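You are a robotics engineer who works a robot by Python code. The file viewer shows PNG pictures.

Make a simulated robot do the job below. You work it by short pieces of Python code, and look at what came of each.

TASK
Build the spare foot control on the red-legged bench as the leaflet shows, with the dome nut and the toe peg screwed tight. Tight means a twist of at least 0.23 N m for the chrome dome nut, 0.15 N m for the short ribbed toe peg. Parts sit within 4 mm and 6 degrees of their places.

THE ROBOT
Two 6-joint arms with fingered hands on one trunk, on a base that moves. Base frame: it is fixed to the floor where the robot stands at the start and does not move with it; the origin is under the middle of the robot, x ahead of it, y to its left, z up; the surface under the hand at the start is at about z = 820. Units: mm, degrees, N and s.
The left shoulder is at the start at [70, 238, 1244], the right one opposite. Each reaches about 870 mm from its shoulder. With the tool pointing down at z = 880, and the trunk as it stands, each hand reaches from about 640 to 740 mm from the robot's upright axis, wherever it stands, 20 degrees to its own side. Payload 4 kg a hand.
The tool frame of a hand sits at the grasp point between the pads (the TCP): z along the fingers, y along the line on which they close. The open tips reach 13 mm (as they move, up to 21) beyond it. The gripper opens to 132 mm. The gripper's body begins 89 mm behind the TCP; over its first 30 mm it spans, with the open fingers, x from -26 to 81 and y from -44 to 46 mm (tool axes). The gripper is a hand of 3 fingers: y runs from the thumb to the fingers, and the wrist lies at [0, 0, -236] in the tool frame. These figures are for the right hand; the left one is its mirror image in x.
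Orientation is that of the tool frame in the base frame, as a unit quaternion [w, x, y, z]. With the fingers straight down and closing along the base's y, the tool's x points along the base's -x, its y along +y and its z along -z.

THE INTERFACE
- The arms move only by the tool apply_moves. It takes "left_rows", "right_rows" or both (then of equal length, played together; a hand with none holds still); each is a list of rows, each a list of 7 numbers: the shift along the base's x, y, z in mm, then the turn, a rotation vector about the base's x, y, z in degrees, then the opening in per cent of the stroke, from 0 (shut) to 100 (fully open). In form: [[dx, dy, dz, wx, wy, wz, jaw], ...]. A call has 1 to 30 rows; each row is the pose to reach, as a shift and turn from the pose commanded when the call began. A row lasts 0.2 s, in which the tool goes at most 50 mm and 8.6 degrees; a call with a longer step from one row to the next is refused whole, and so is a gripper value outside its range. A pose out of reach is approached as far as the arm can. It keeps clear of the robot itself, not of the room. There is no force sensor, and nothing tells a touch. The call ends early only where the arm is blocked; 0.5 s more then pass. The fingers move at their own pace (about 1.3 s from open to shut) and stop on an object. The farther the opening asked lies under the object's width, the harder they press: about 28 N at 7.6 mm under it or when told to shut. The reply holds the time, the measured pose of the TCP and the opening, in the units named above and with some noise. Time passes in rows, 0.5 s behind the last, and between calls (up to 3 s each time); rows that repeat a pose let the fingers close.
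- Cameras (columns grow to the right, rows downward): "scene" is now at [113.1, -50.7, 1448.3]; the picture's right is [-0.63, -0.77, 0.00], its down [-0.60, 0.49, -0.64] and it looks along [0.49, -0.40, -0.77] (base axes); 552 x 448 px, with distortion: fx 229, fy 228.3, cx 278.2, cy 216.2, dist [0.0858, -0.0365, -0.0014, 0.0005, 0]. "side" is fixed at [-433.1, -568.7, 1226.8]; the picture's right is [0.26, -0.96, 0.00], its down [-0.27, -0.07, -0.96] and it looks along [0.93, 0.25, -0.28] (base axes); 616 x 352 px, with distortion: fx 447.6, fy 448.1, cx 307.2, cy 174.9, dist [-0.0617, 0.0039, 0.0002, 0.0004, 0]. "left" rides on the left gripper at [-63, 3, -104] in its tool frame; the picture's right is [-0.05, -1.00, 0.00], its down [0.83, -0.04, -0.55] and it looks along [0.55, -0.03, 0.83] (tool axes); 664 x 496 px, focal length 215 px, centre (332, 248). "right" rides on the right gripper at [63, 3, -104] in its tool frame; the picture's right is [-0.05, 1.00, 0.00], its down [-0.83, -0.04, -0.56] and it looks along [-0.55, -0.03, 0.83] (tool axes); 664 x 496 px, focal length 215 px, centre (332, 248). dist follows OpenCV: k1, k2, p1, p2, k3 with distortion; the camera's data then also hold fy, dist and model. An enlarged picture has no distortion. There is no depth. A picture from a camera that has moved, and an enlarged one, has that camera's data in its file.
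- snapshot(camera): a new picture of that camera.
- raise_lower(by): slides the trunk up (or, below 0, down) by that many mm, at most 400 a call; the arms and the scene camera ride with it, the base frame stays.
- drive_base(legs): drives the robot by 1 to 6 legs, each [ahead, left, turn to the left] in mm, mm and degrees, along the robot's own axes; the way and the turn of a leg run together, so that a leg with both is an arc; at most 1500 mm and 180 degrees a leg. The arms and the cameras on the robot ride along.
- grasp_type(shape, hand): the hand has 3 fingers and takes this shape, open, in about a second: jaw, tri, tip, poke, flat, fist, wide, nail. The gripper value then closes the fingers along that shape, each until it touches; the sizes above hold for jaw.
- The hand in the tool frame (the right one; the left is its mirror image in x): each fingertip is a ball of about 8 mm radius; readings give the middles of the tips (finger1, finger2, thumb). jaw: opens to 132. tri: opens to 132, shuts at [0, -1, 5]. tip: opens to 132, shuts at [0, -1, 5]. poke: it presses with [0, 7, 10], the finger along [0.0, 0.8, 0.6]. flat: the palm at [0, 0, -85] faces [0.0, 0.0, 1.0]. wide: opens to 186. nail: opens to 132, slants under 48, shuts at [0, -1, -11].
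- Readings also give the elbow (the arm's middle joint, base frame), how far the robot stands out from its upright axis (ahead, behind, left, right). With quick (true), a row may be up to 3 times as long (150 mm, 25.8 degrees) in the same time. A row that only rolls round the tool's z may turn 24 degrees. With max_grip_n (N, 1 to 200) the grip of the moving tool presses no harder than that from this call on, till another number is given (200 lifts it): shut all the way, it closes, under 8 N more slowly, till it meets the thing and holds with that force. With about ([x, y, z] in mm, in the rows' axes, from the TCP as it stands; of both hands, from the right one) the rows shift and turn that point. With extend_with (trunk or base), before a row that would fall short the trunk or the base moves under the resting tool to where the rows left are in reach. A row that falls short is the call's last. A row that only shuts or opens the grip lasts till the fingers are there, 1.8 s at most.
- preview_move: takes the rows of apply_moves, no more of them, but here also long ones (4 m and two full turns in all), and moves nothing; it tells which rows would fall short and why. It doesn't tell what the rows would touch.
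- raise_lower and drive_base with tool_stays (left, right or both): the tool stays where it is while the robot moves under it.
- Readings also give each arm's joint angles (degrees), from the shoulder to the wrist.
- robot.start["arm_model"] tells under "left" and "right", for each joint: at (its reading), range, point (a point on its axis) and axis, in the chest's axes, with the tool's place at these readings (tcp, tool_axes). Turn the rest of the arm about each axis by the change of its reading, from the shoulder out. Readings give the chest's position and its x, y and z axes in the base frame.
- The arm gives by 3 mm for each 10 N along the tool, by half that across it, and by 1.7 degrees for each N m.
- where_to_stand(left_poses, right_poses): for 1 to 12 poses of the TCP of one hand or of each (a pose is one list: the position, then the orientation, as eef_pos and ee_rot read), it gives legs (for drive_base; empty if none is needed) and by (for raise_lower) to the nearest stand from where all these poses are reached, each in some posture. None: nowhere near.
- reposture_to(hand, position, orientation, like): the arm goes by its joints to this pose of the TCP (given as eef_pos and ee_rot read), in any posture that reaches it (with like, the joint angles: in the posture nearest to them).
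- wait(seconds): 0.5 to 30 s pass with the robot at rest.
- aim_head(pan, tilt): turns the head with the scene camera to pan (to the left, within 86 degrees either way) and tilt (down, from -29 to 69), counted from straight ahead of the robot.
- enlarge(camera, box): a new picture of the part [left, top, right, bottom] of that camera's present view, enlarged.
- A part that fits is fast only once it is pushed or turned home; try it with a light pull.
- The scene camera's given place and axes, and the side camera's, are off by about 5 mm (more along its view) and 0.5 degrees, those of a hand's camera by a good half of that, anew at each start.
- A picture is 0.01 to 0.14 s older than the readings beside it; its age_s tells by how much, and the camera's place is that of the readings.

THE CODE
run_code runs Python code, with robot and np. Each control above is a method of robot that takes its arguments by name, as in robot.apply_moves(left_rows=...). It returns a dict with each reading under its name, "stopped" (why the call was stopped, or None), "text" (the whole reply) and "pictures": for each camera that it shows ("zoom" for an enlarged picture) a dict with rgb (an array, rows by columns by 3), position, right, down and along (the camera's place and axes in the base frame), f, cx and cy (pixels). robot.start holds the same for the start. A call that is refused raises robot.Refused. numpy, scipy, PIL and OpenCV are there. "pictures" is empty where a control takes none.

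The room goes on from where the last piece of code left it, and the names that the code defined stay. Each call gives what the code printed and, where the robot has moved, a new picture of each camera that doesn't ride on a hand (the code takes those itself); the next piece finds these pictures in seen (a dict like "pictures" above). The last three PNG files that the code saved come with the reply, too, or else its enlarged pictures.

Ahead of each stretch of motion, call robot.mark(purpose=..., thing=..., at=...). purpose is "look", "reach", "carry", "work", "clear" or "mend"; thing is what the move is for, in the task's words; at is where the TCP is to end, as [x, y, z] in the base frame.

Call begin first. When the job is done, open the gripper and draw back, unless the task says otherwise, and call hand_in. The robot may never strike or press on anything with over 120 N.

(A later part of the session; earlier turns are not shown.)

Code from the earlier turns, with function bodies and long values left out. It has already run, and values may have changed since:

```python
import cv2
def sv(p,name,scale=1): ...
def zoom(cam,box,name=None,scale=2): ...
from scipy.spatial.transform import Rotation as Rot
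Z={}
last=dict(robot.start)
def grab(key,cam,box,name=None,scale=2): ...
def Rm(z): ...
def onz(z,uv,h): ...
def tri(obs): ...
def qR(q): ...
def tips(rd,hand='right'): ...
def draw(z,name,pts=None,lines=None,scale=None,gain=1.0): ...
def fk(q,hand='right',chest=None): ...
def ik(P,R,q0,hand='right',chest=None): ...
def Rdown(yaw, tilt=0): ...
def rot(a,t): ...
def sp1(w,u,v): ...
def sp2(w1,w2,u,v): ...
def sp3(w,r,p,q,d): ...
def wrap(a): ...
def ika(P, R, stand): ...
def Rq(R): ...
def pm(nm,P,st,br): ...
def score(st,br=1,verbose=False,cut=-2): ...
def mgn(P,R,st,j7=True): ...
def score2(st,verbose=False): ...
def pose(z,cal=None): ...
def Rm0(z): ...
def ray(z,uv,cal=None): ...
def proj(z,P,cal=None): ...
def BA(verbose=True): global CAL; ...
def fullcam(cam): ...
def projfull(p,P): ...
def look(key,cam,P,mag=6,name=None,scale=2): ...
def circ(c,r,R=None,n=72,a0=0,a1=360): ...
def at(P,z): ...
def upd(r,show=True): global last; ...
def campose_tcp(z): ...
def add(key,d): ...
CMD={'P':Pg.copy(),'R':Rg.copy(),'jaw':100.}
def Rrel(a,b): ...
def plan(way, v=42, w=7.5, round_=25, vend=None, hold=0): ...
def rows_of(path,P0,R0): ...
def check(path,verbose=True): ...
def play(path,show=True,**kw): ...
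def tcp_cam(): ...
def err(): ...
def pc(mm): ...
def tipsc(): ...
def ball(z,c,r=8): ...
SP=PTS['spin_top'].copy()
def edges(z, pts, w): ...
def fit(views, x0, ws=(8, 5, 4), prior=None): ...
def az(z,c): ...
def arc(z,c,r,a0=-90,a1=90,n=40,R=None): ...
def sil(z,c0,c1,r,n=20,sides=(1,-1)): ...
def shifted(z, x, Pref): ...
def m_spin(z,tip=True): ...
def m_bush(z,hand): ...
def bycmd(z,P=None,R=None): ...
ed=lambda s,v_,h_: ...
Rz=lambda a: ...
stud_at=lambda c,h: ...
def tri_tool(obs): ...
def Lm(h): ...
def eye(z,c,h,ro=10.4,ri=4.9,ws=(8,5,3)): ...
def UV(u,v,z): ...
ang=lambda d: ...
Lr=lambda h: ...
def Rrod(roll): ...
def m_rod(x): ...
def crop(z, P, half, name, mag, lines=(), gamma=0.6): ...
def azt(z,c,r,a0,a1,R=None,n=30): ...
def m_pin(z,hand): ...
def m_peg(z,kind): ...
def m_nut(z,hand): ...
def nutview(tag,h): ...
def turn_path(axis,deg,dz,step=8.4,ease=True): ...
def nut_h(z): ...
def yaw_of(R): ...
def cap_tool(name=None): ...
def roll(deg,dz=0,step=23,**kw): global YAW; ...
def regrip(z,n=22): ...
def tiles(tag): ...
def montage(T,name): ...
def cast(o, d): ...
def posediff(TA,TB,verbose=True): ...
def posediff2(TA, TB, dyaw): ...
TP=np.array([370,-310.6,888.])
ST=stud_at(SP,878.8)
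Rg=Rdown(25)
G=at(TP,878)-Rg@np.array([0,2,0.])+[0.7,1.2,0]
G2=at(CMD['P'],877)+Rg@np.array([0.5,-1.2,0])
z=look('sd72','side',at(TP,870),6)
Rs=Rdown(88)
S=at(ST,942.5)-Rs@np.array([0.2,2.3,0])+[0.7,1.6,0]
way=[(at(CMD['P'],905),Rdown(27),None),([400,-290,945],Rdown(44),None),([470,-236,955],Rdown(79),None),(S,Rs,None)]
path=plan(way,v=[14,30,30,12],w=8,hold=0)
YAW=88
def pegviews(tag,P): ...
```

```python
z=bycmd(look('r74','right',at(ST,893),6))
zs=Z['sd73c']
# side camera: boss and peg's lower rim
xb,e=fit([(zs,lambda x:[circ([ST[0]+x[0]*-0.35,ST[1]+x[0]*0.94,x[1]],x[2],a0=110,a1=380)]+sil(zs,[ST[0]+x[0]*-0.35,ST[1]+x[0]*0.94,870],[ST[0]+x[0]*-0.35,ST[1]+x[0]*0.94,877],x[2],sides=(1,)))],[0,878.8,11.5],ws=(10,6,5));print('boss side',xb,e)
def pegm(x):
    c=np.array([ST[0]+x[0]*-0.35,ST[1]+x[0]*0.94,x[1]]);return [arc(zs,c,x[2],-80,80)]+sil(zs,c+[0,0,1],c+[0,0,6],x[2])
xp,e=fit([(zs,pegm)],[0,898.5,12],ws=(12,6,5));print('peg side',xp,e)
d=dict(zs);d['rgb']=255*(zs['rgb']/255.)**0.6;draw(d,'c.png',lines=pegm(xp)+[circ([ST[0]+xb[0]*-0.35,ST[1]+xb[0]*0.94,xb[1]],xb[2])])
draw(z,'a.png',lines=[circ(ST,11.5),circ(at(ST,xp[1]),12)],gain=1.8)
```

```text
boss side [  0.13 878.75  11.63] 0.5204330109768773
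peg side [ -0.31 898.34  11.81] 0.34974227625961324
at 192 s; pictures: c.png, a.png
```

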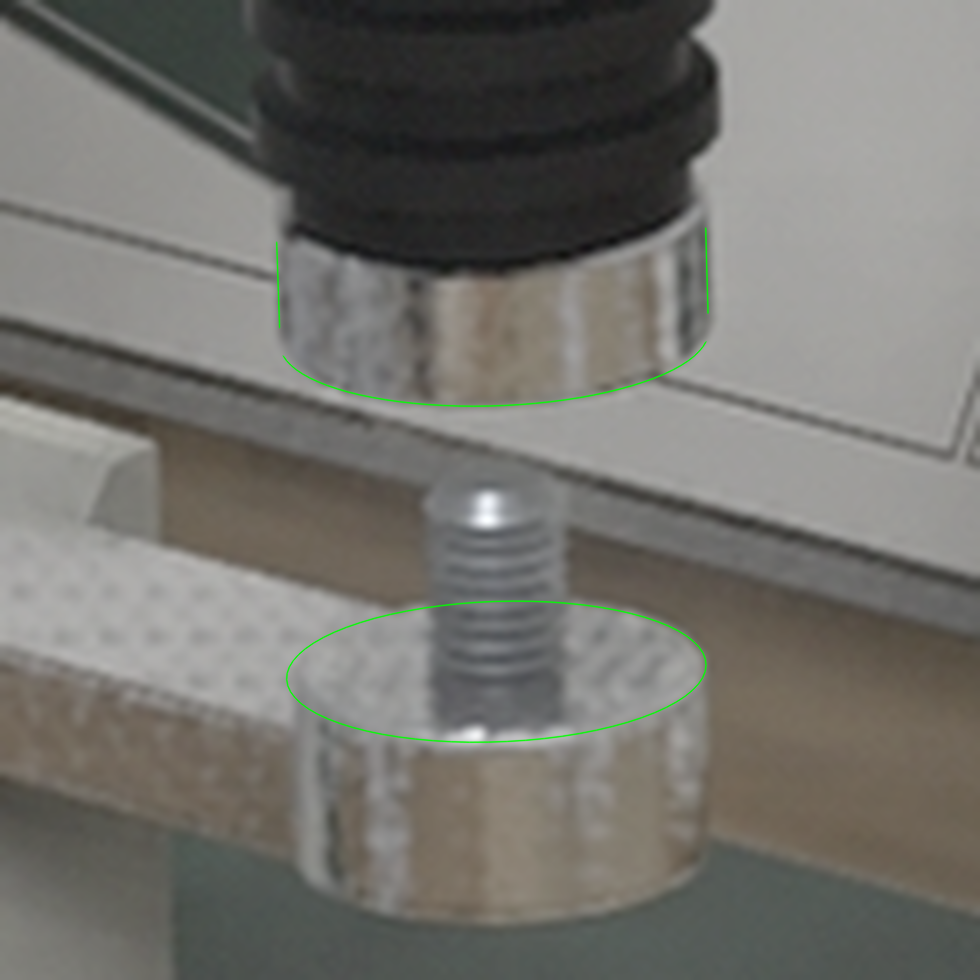

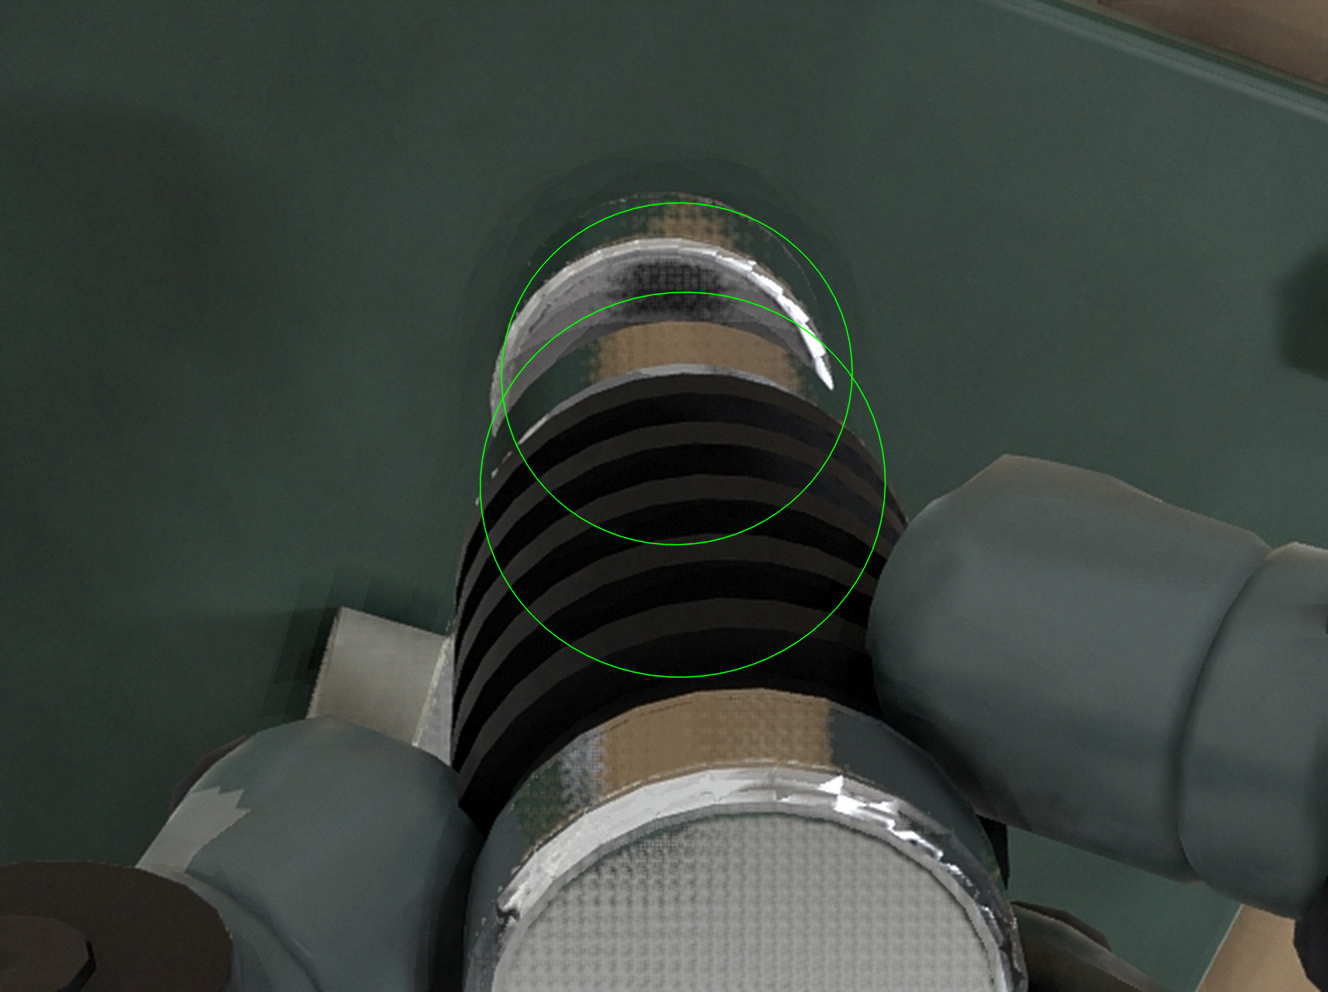

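```python
z=Z['r74']
bm=lambda x:[arc(z,[x[0],x[1],878.5],11.5,-75,75)]
b0=ST[:2]+np.array([0.8,2.3]);xb,e=fit([(z,bm)],b0,ws=(12,8,5));print('boss hand',xb,e)
pm=lambda x:[arc(z,[x[0],x[1],898.4],11.8,-60,20)]
xp2,e=fit([(z,pm)],ST[:2]+np.array([0.3,1.8]),ws=(10,6,5));print('peg bottom hand',xp2,e)
cm=lambda x:[arc(z,[x[0],x[1],905.0],11.3,-45,35)]
xc,e=fit([(z,cm)],xp2,ws=(10,6,5));print('collar top hand',xc,e)
z3=Z['r73'];tm=lambda x:[circ([x[0],x[1],954.4],x[2])]
c0=onz(z3,(706,704),954.4);xt,e=fit([(z3,tm)],[c0[0],c0[1],10.9],ws=(6,4,3));print('top hand',xt,e)
print('tool frame: bottom',CMD['R'].T@(at(xp2,898.4)-CMD['P']),'top',CMD['R'].T@(at(xt,954.4)-CMD['P']),'boss',CMD['R'].T@(at(xb,878.5)-CMD['P']))
draw(z,'a.png',lines=bm(xb)+pm(xp2)+cm(xc),gain=1.8);draw(z3,'b.png',lines=tm(xt),gain=1.5)
zs=Z['sd73'];p=np.array([ST[0]+xp[0]*-0.35,ST[1]+xp[0]*0.94,xp[1]])
Z['c']=crop(zs,p+[0,0,28],90,'c.png',5,lines=sil(zs,p,p+[0,0,56],12.9)+sil(zs,p+[0,0,48],p+[0,0,56],11.8))
```

```text
boss hand [ 490.05 -219.7 ] 0.48769876645523014
peg bottom hand [ 489.35 -220.51] 0.491380702607515
collar top hand [ 488.85 -220.29] 1.0998214116963578
top hand [ 487.37 -220.87   11.07] 0.7112534670151334
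tool frame: bottom [ 0.39  2.59 44.1 ] top [  0.82   4.55 -11.9 ] boss [-0.45  1.91 64.  ]
at 192 s; pictures: a.png, b.png, c.png
```

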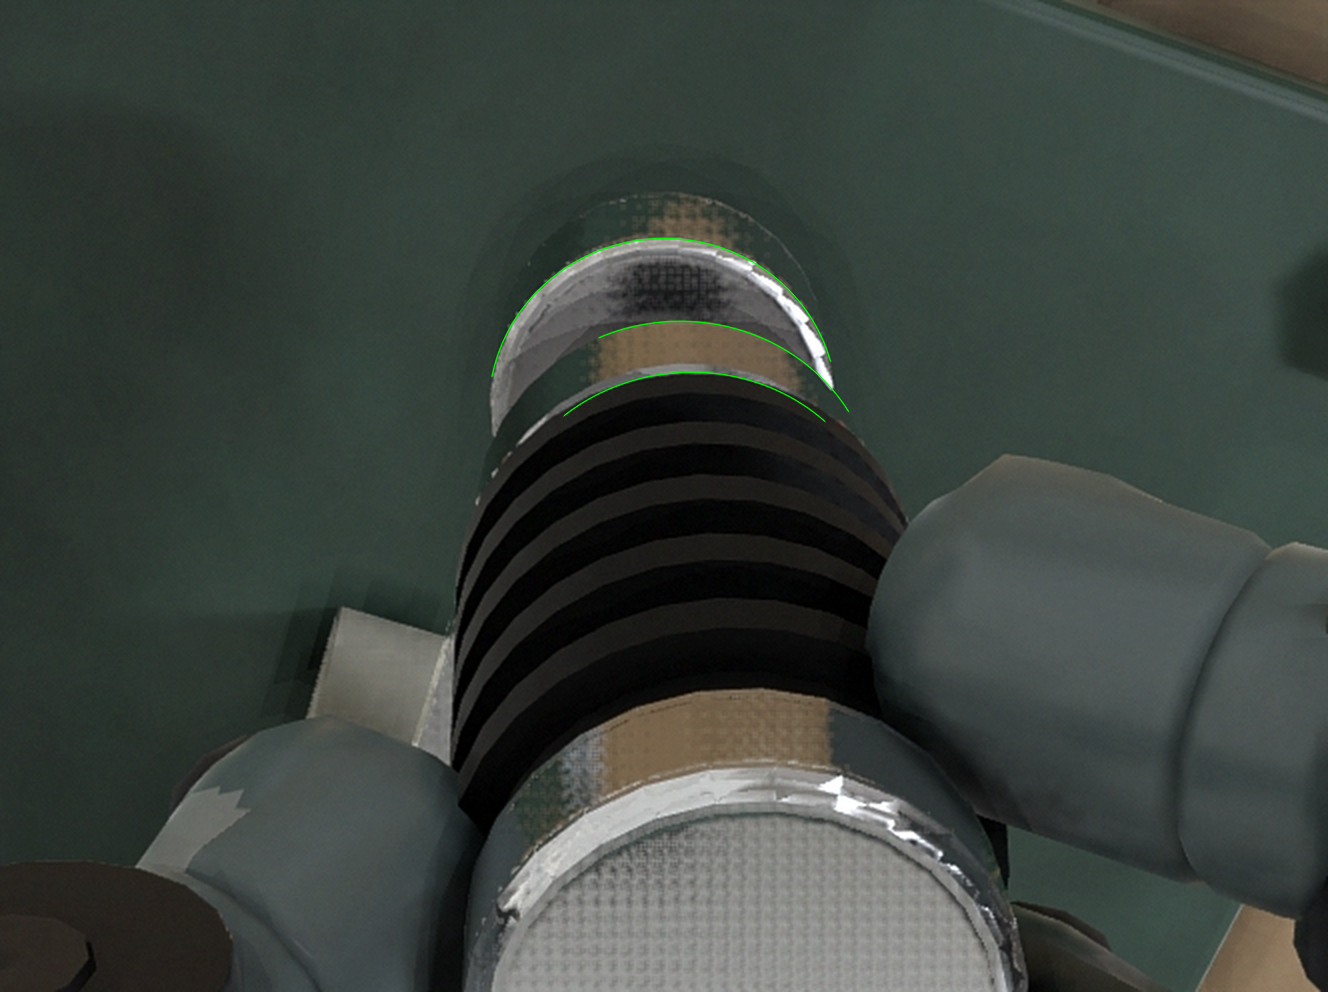

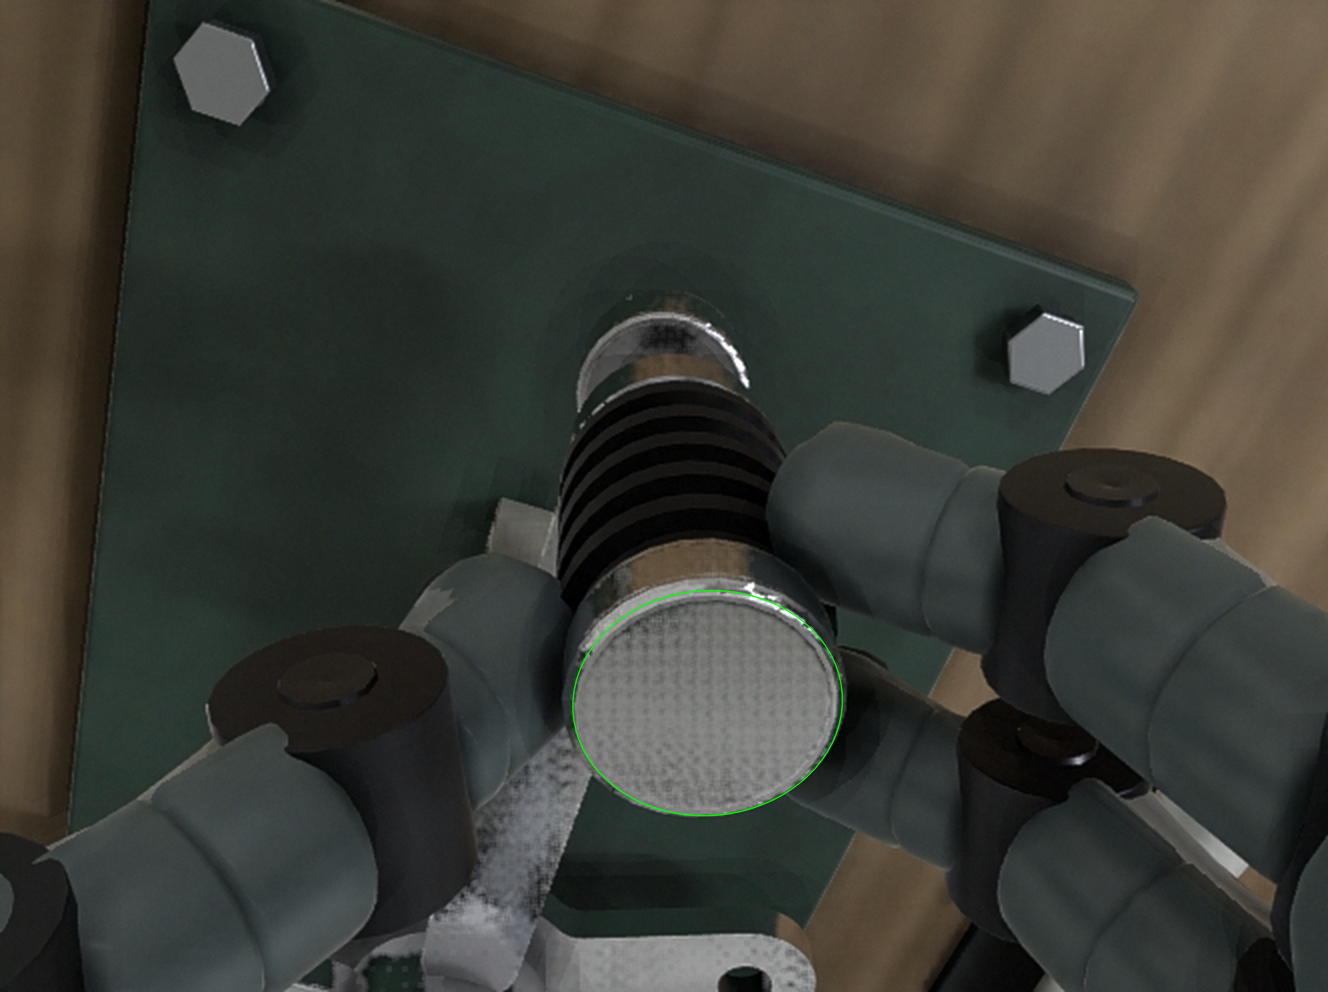

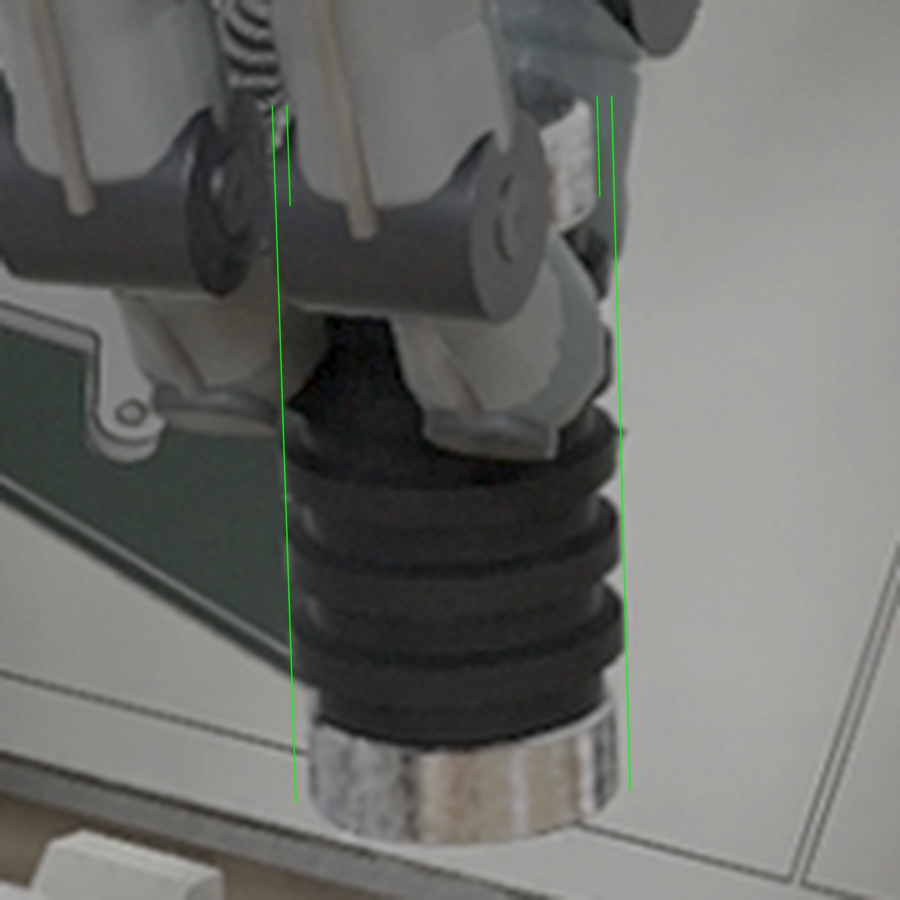

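```python
B0=np.array([489.35,-220.51,898.4])+CMD['R']@np.array([0,-0.8,0])   # peg's lower end in commanded coordinates
dR=Rot.from_rotvec(np.radians([0,1.6,0])).as_matrix()
B1=B0+[0.6,0.65,0];P1=B1+dR@(CMD['P']-B0);R1=dR@CMD['R']
robot.mark(purpose='carry',thing='toe peg',at=[float(v) for v in P1+[0,0,-12.4]])
path=[(P1+[0,0,-d],R1,CMD['jaw']) for d in (2.5,6,8.5,10.7,12.4)]
play(path)
AXT=at(B1,886.0)
def peg_h(tag,h):
    z=look('sd'+tag,'side',at(ST,905),6);zs=crop(z,at(ST,889),70,None,7);Z['sd'+tag+'c']=zs
    def m(x):
        c=np.array([ST[0]+x[0]*-0.35,ST[1]+x[0]*0.94,x[1]]);return [arc(zs,c,11.8,-75,75),arc(zs,c+[0,0,7.0],11.3,-60,60)]+sil(zs,c+[0,0,1.5],c+[0,0,6],11.8,sides=(1,))
    x,e=fit([(zs,m)],[0,h],ws=(14,8,5));d=dict(zs);d['rgb']=255*(zs['rgb']/255.)**0.6;draw(d,'b.png',lines=m(x));print('peg side offset, height',x,round(e,2))
    z=bycmd(look('r'+tag,'right',at(ST,h+32),3));draw(z,'a.png',gain=1.6)
    return x[1]
h=peg_h('75',886.5)
```

```text
t 193.1 stopped None pos [493.7, -220.2, 930.9] rot [-0.008, -0.694, 0.72, 0.01] w 17.9
  tips [[12.0, 16.9, 5.0], [-12.4, 15.9, 5.2], [0.2, -14.8, 3.0]] q [4.8, 13.1, 0.0, 88.3, 13.4, -94.6, -166.4] chest [1.7, 0.4, 1487.6]
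peg side offset, height [ -0.25 887.06] 0.89
at 193 s; pictures: scene, side, b.png, a.png
```

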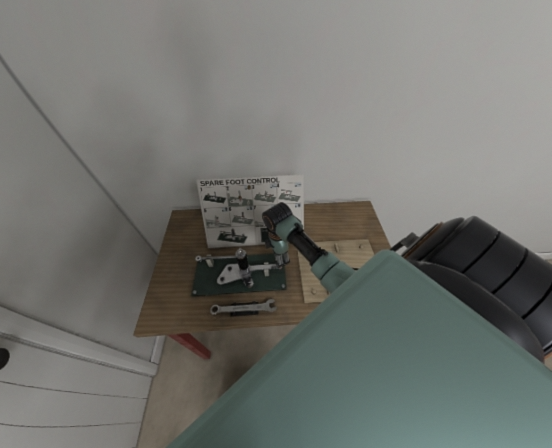

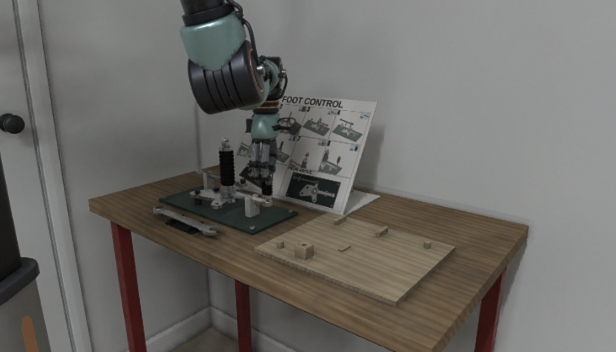

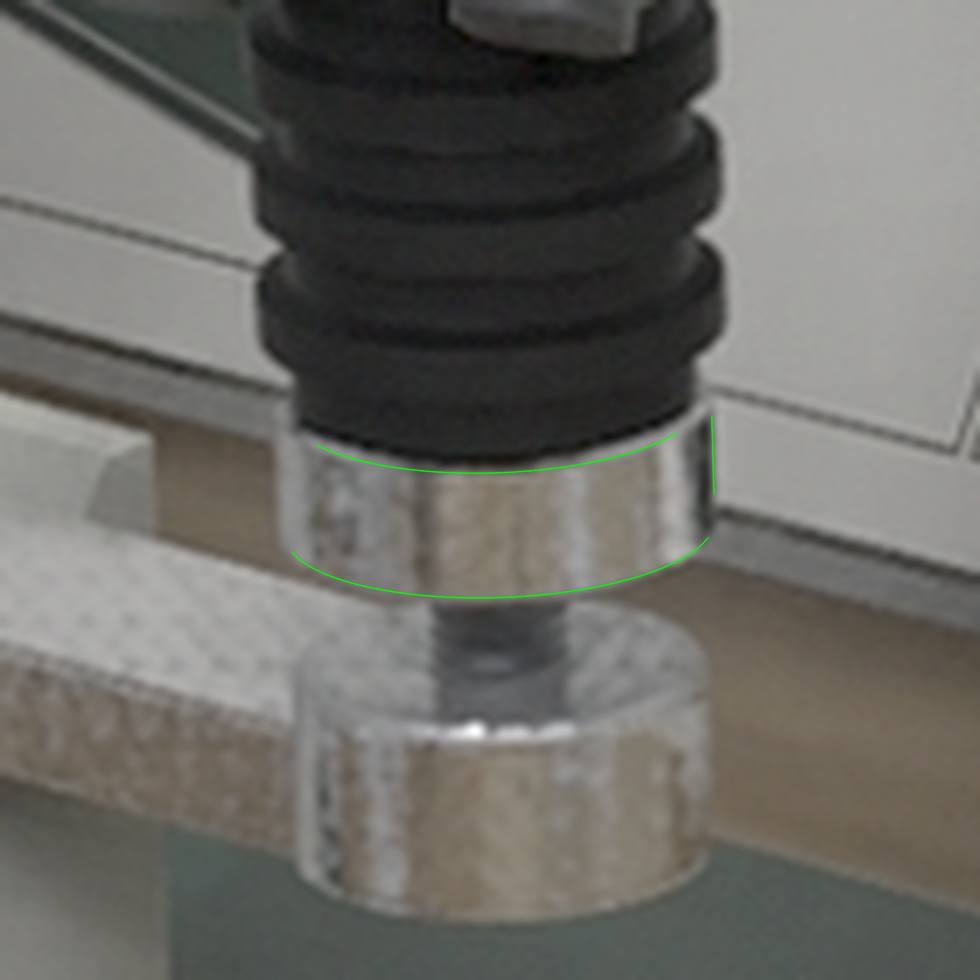

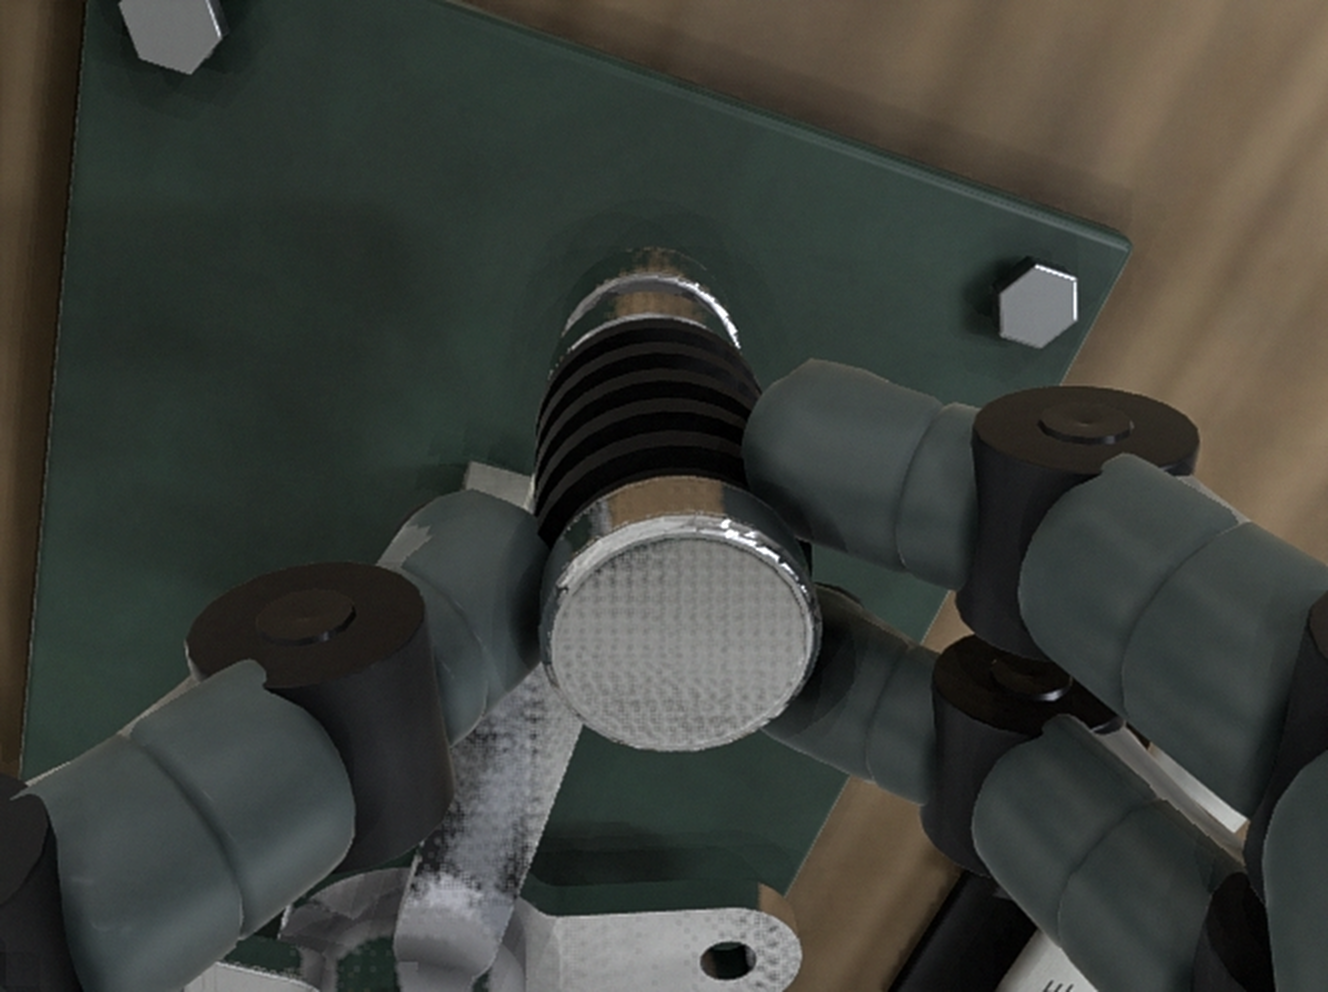

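```python
path=turn_path(AXT,-330,-1.9);check(path)
robot.mark(purpose='work',thing='toe peg',at=[float(v) for v in path[-1][0]])
play(path);YAW-=330
h=peg_h('76',885.7)
```

```text
rows 41 worst margin (8.7, 40, array([  5.02,  11.97,   0.  ,  87.59,  11.45, -94.25, 163.32])) end q [  5.02  11.97   0.    87.59  11.45 -94.25 163.32] max step 8.3
t 202.0 stopped None pos [492.7, -218.1, 927.3] rot [0.013, 0.857, -0.516, -0.005] w 16.4
  tips [[12.0, 16.9, 5.0], [-12.4, 15.9, 5.2], [0.0, -15.9, 3.3]] q [4.7, 12.0, 0.0, 88.3, 11.3, -94.5, 163.5] chest [1.7, 0.3, 1487.6]
peg side offset, height [  0.42 884.96] 0.38
at 202 s; pictures: scene, side, b.png, a.png
```

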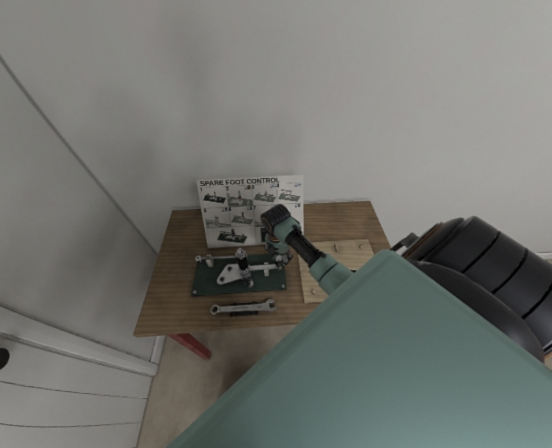

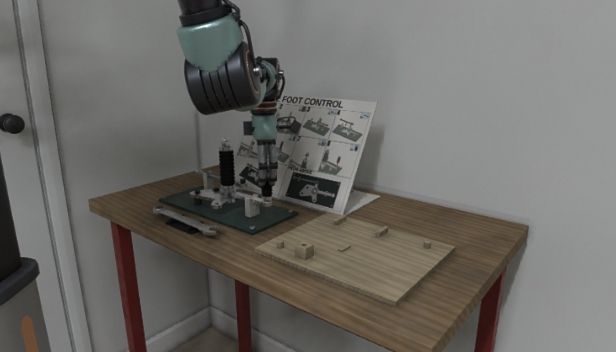

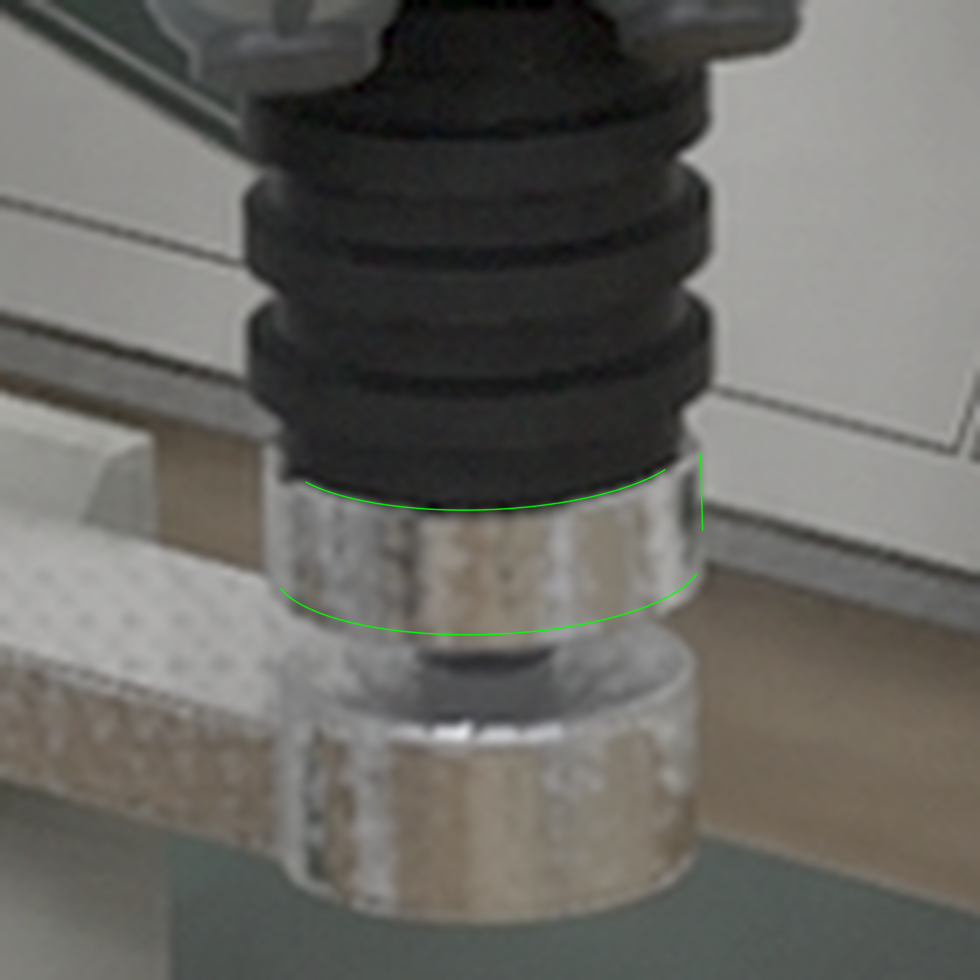

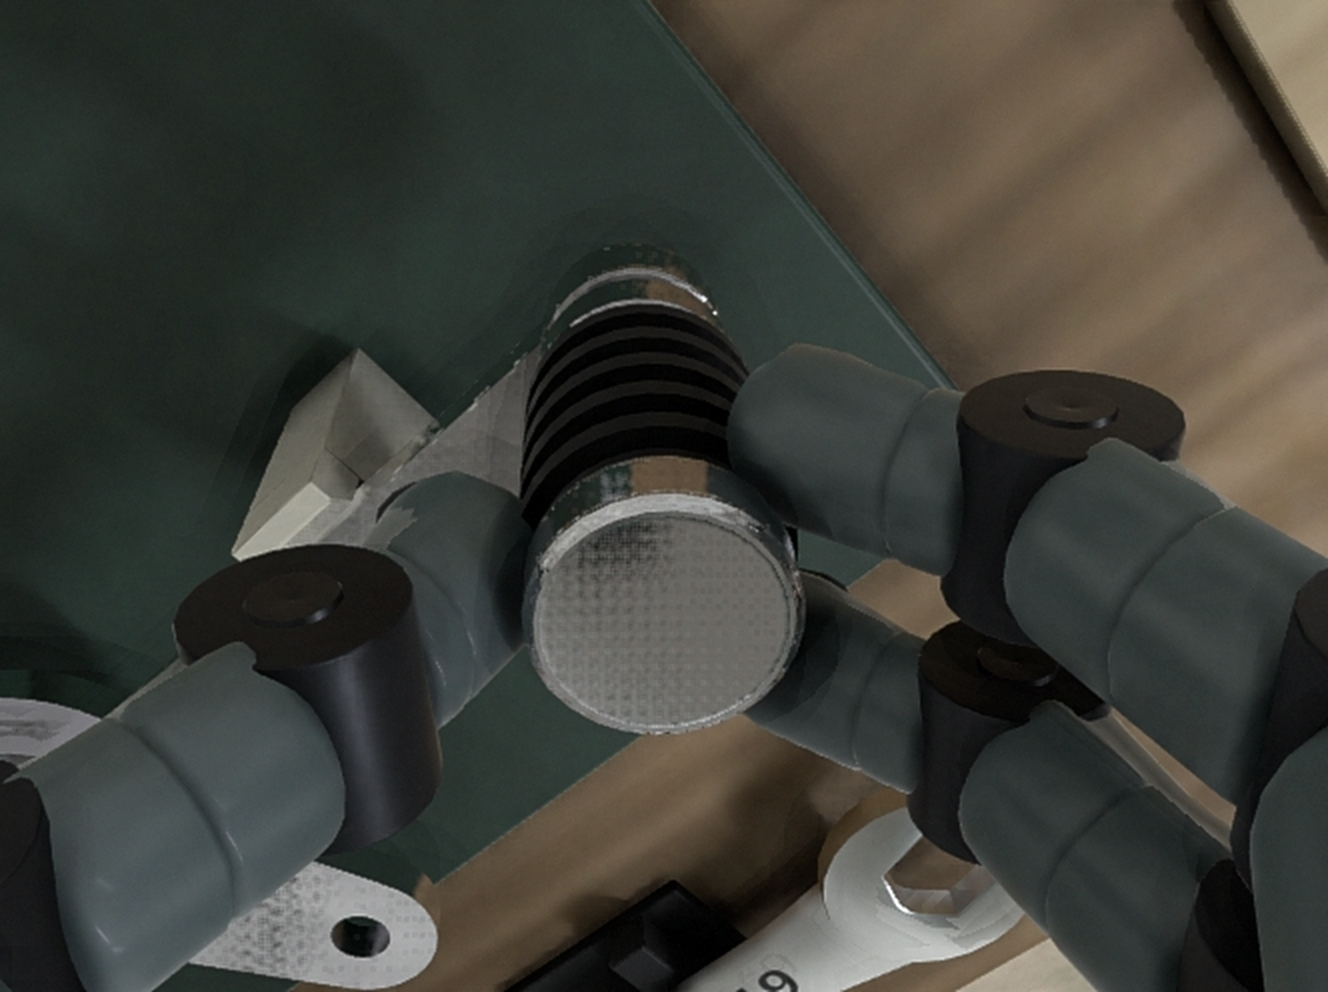

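```python
P=CMD['P']+[0,0,-1.5];robot.mark(purpose='work',thing='toe peg',at=[float(v) for v in P])
play([(P,CMD['R'],0)],show=False)
def collar(tag):
    # height of the peg's collar over the boss, from the dark/bright edge of the collar's top and the boss's lower edge
    z=look('sd'+tag,'side',at(ST,905),6);zs=crop(z,at(ST,889),70,None,7);Z['sd'+tag+'c']=zs
    g=cv2.resize(cv2.cvtColor(np.asarray(zs['rgb']),cv2.COLOR_RGB2GRAY).astype(np.float32),None,fx=7,fy=7,interpolation=cv2.INTER_CUBIC)
    col=g[:,455:515].mean(1);ys=np.arange(len(col));dark=np.median(col[200:380]);k=next(i for i in range(380,800) if col[i]>dark+30)
    y=k-1+(dark+30-col[k-1])/(col[k]-col[k-1]);d=dict(zs);d['rgb']=255*(zs['rgb']/255.)**0.6;draw(d,'b.png');return y
def colY(zs):
    g=cv2.resize(cv2.cvtColor(np.asarray(zs['rgb']),cv2.COLOR_RGB2GRAY).astype(np.float32),None,fx=7,fy=7,interpolation=cv2.INTER_CUBIC)
    col=g[:,455:515].mean(1);dark=np.median(col[100:230]);k=next(i for i in range(230,800) if col[i]>dark+30)
    return k-1+(dark+30-col[k-1])/(col[k]-col[k-1])
y73=colY(Z['sd73c']);y75=colY(Z['sd75c']);y76=colY(Z['sd76c']);collar('77');y77=colY(Z['sd77c'])
hT=lambda y:898.34-(y-y73)/16.95
print(y73,y75,y76,y77,[round(hT(y),2) for y in (y75,y76,y77)],'commanded',884.1-1.5)
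```

```text
276.3749 469.08508 515.8032 517.5797 [np.float32(886.97), np.float32(884.21), np.float32(884.11)] commanded 882.6
at 203 s; pictures: scene, side, b.png
```

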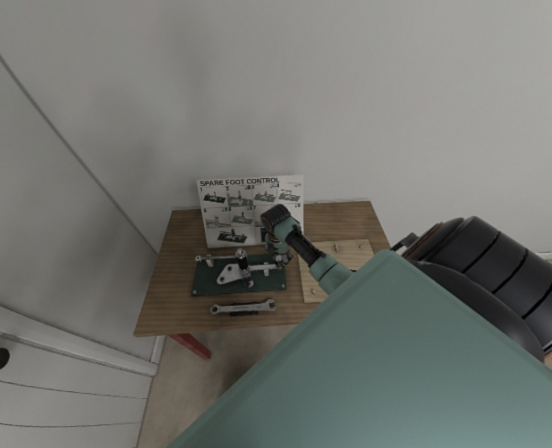

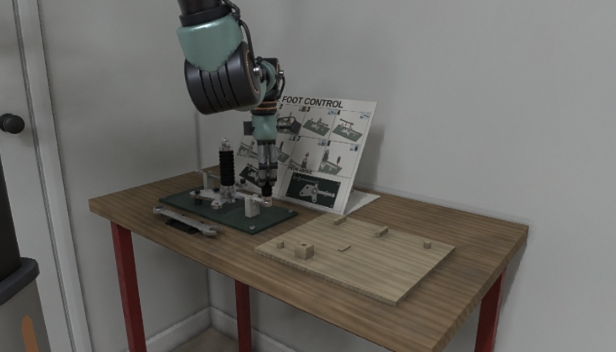

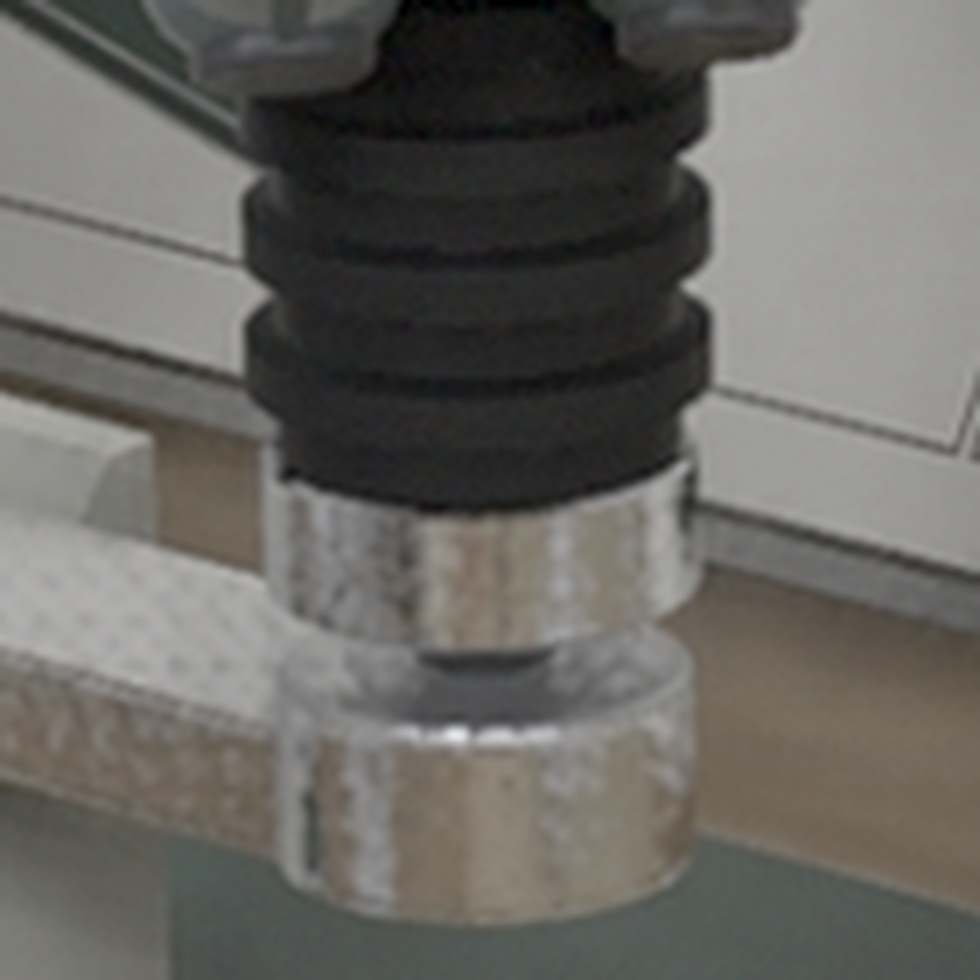

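```python
hP=884.1
robot.mark(purpose='work',thing='toe peg',at=[float(AXT[0]),float(AXT[1]),hP+44])
Pc=at(AXT,hP+44.0)
play([(CMD['P']+[0,0,1.2],CMD['R'],pc(33)),(Pc,Rdown(YAW),pc(33))],show=False)
zA=bycmd(look('r78','right',at(ST,hP+45),3))
roll(332,0)
zB=bycmd(look('r79','right',at(ST,hP+45),3))
def topfit(z,h):
    m=lambda x:[circ([x[0],x[1],h+56],x[2])]
    best=None
    for dx in (-1,0,1):
        for dy in (-1,0,1):
            x,e=fit([(z,m)],[AXT[0]+dx,AXT[1]+dy,11.05],ws=(8,5,3),prior=[50,50,0.3])
            if best is None or e<best[1]: best=(x,e)
    return best[0],best[1],m(best[0])
for z_,n in ((zA,'c.png'),(zB,'a.png')):
    x,e,L=topfit(z_,hP);print(x,e,'AXT',AXT);draw(z_,n,lines=L,gain=1.6)
print(hT(collar('79')),hT(colY(Z['sd79c'])))
```

```text
t 207.7 stopped None pos [490.2, -221.8, 926.8] rot [0.0, 0.709, -0.705, 0.0] w 33.1
  tips [[12.0, 24.9, 5.2], [-11.8, 23.8, 4.8], [-0.7, -24.8, 4.3]] q [3.1, 13.2, 0.0, 89.9, 13.2, -92.9, -168.5] chest [1.7, 1.0, 1488.0]
[ 489.36 -220.19   10.77] 0.49278130259973946 AXT [ 490.75 -219.89  886.  ]
[ 489.37 -220.44   11.07] 0.5179199149544512 AXT [ 490.75 -219.89  886.  ]
883.94073 883.83954
at 208 s; pictures: scene, side, c.png, a.png, b.png
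```

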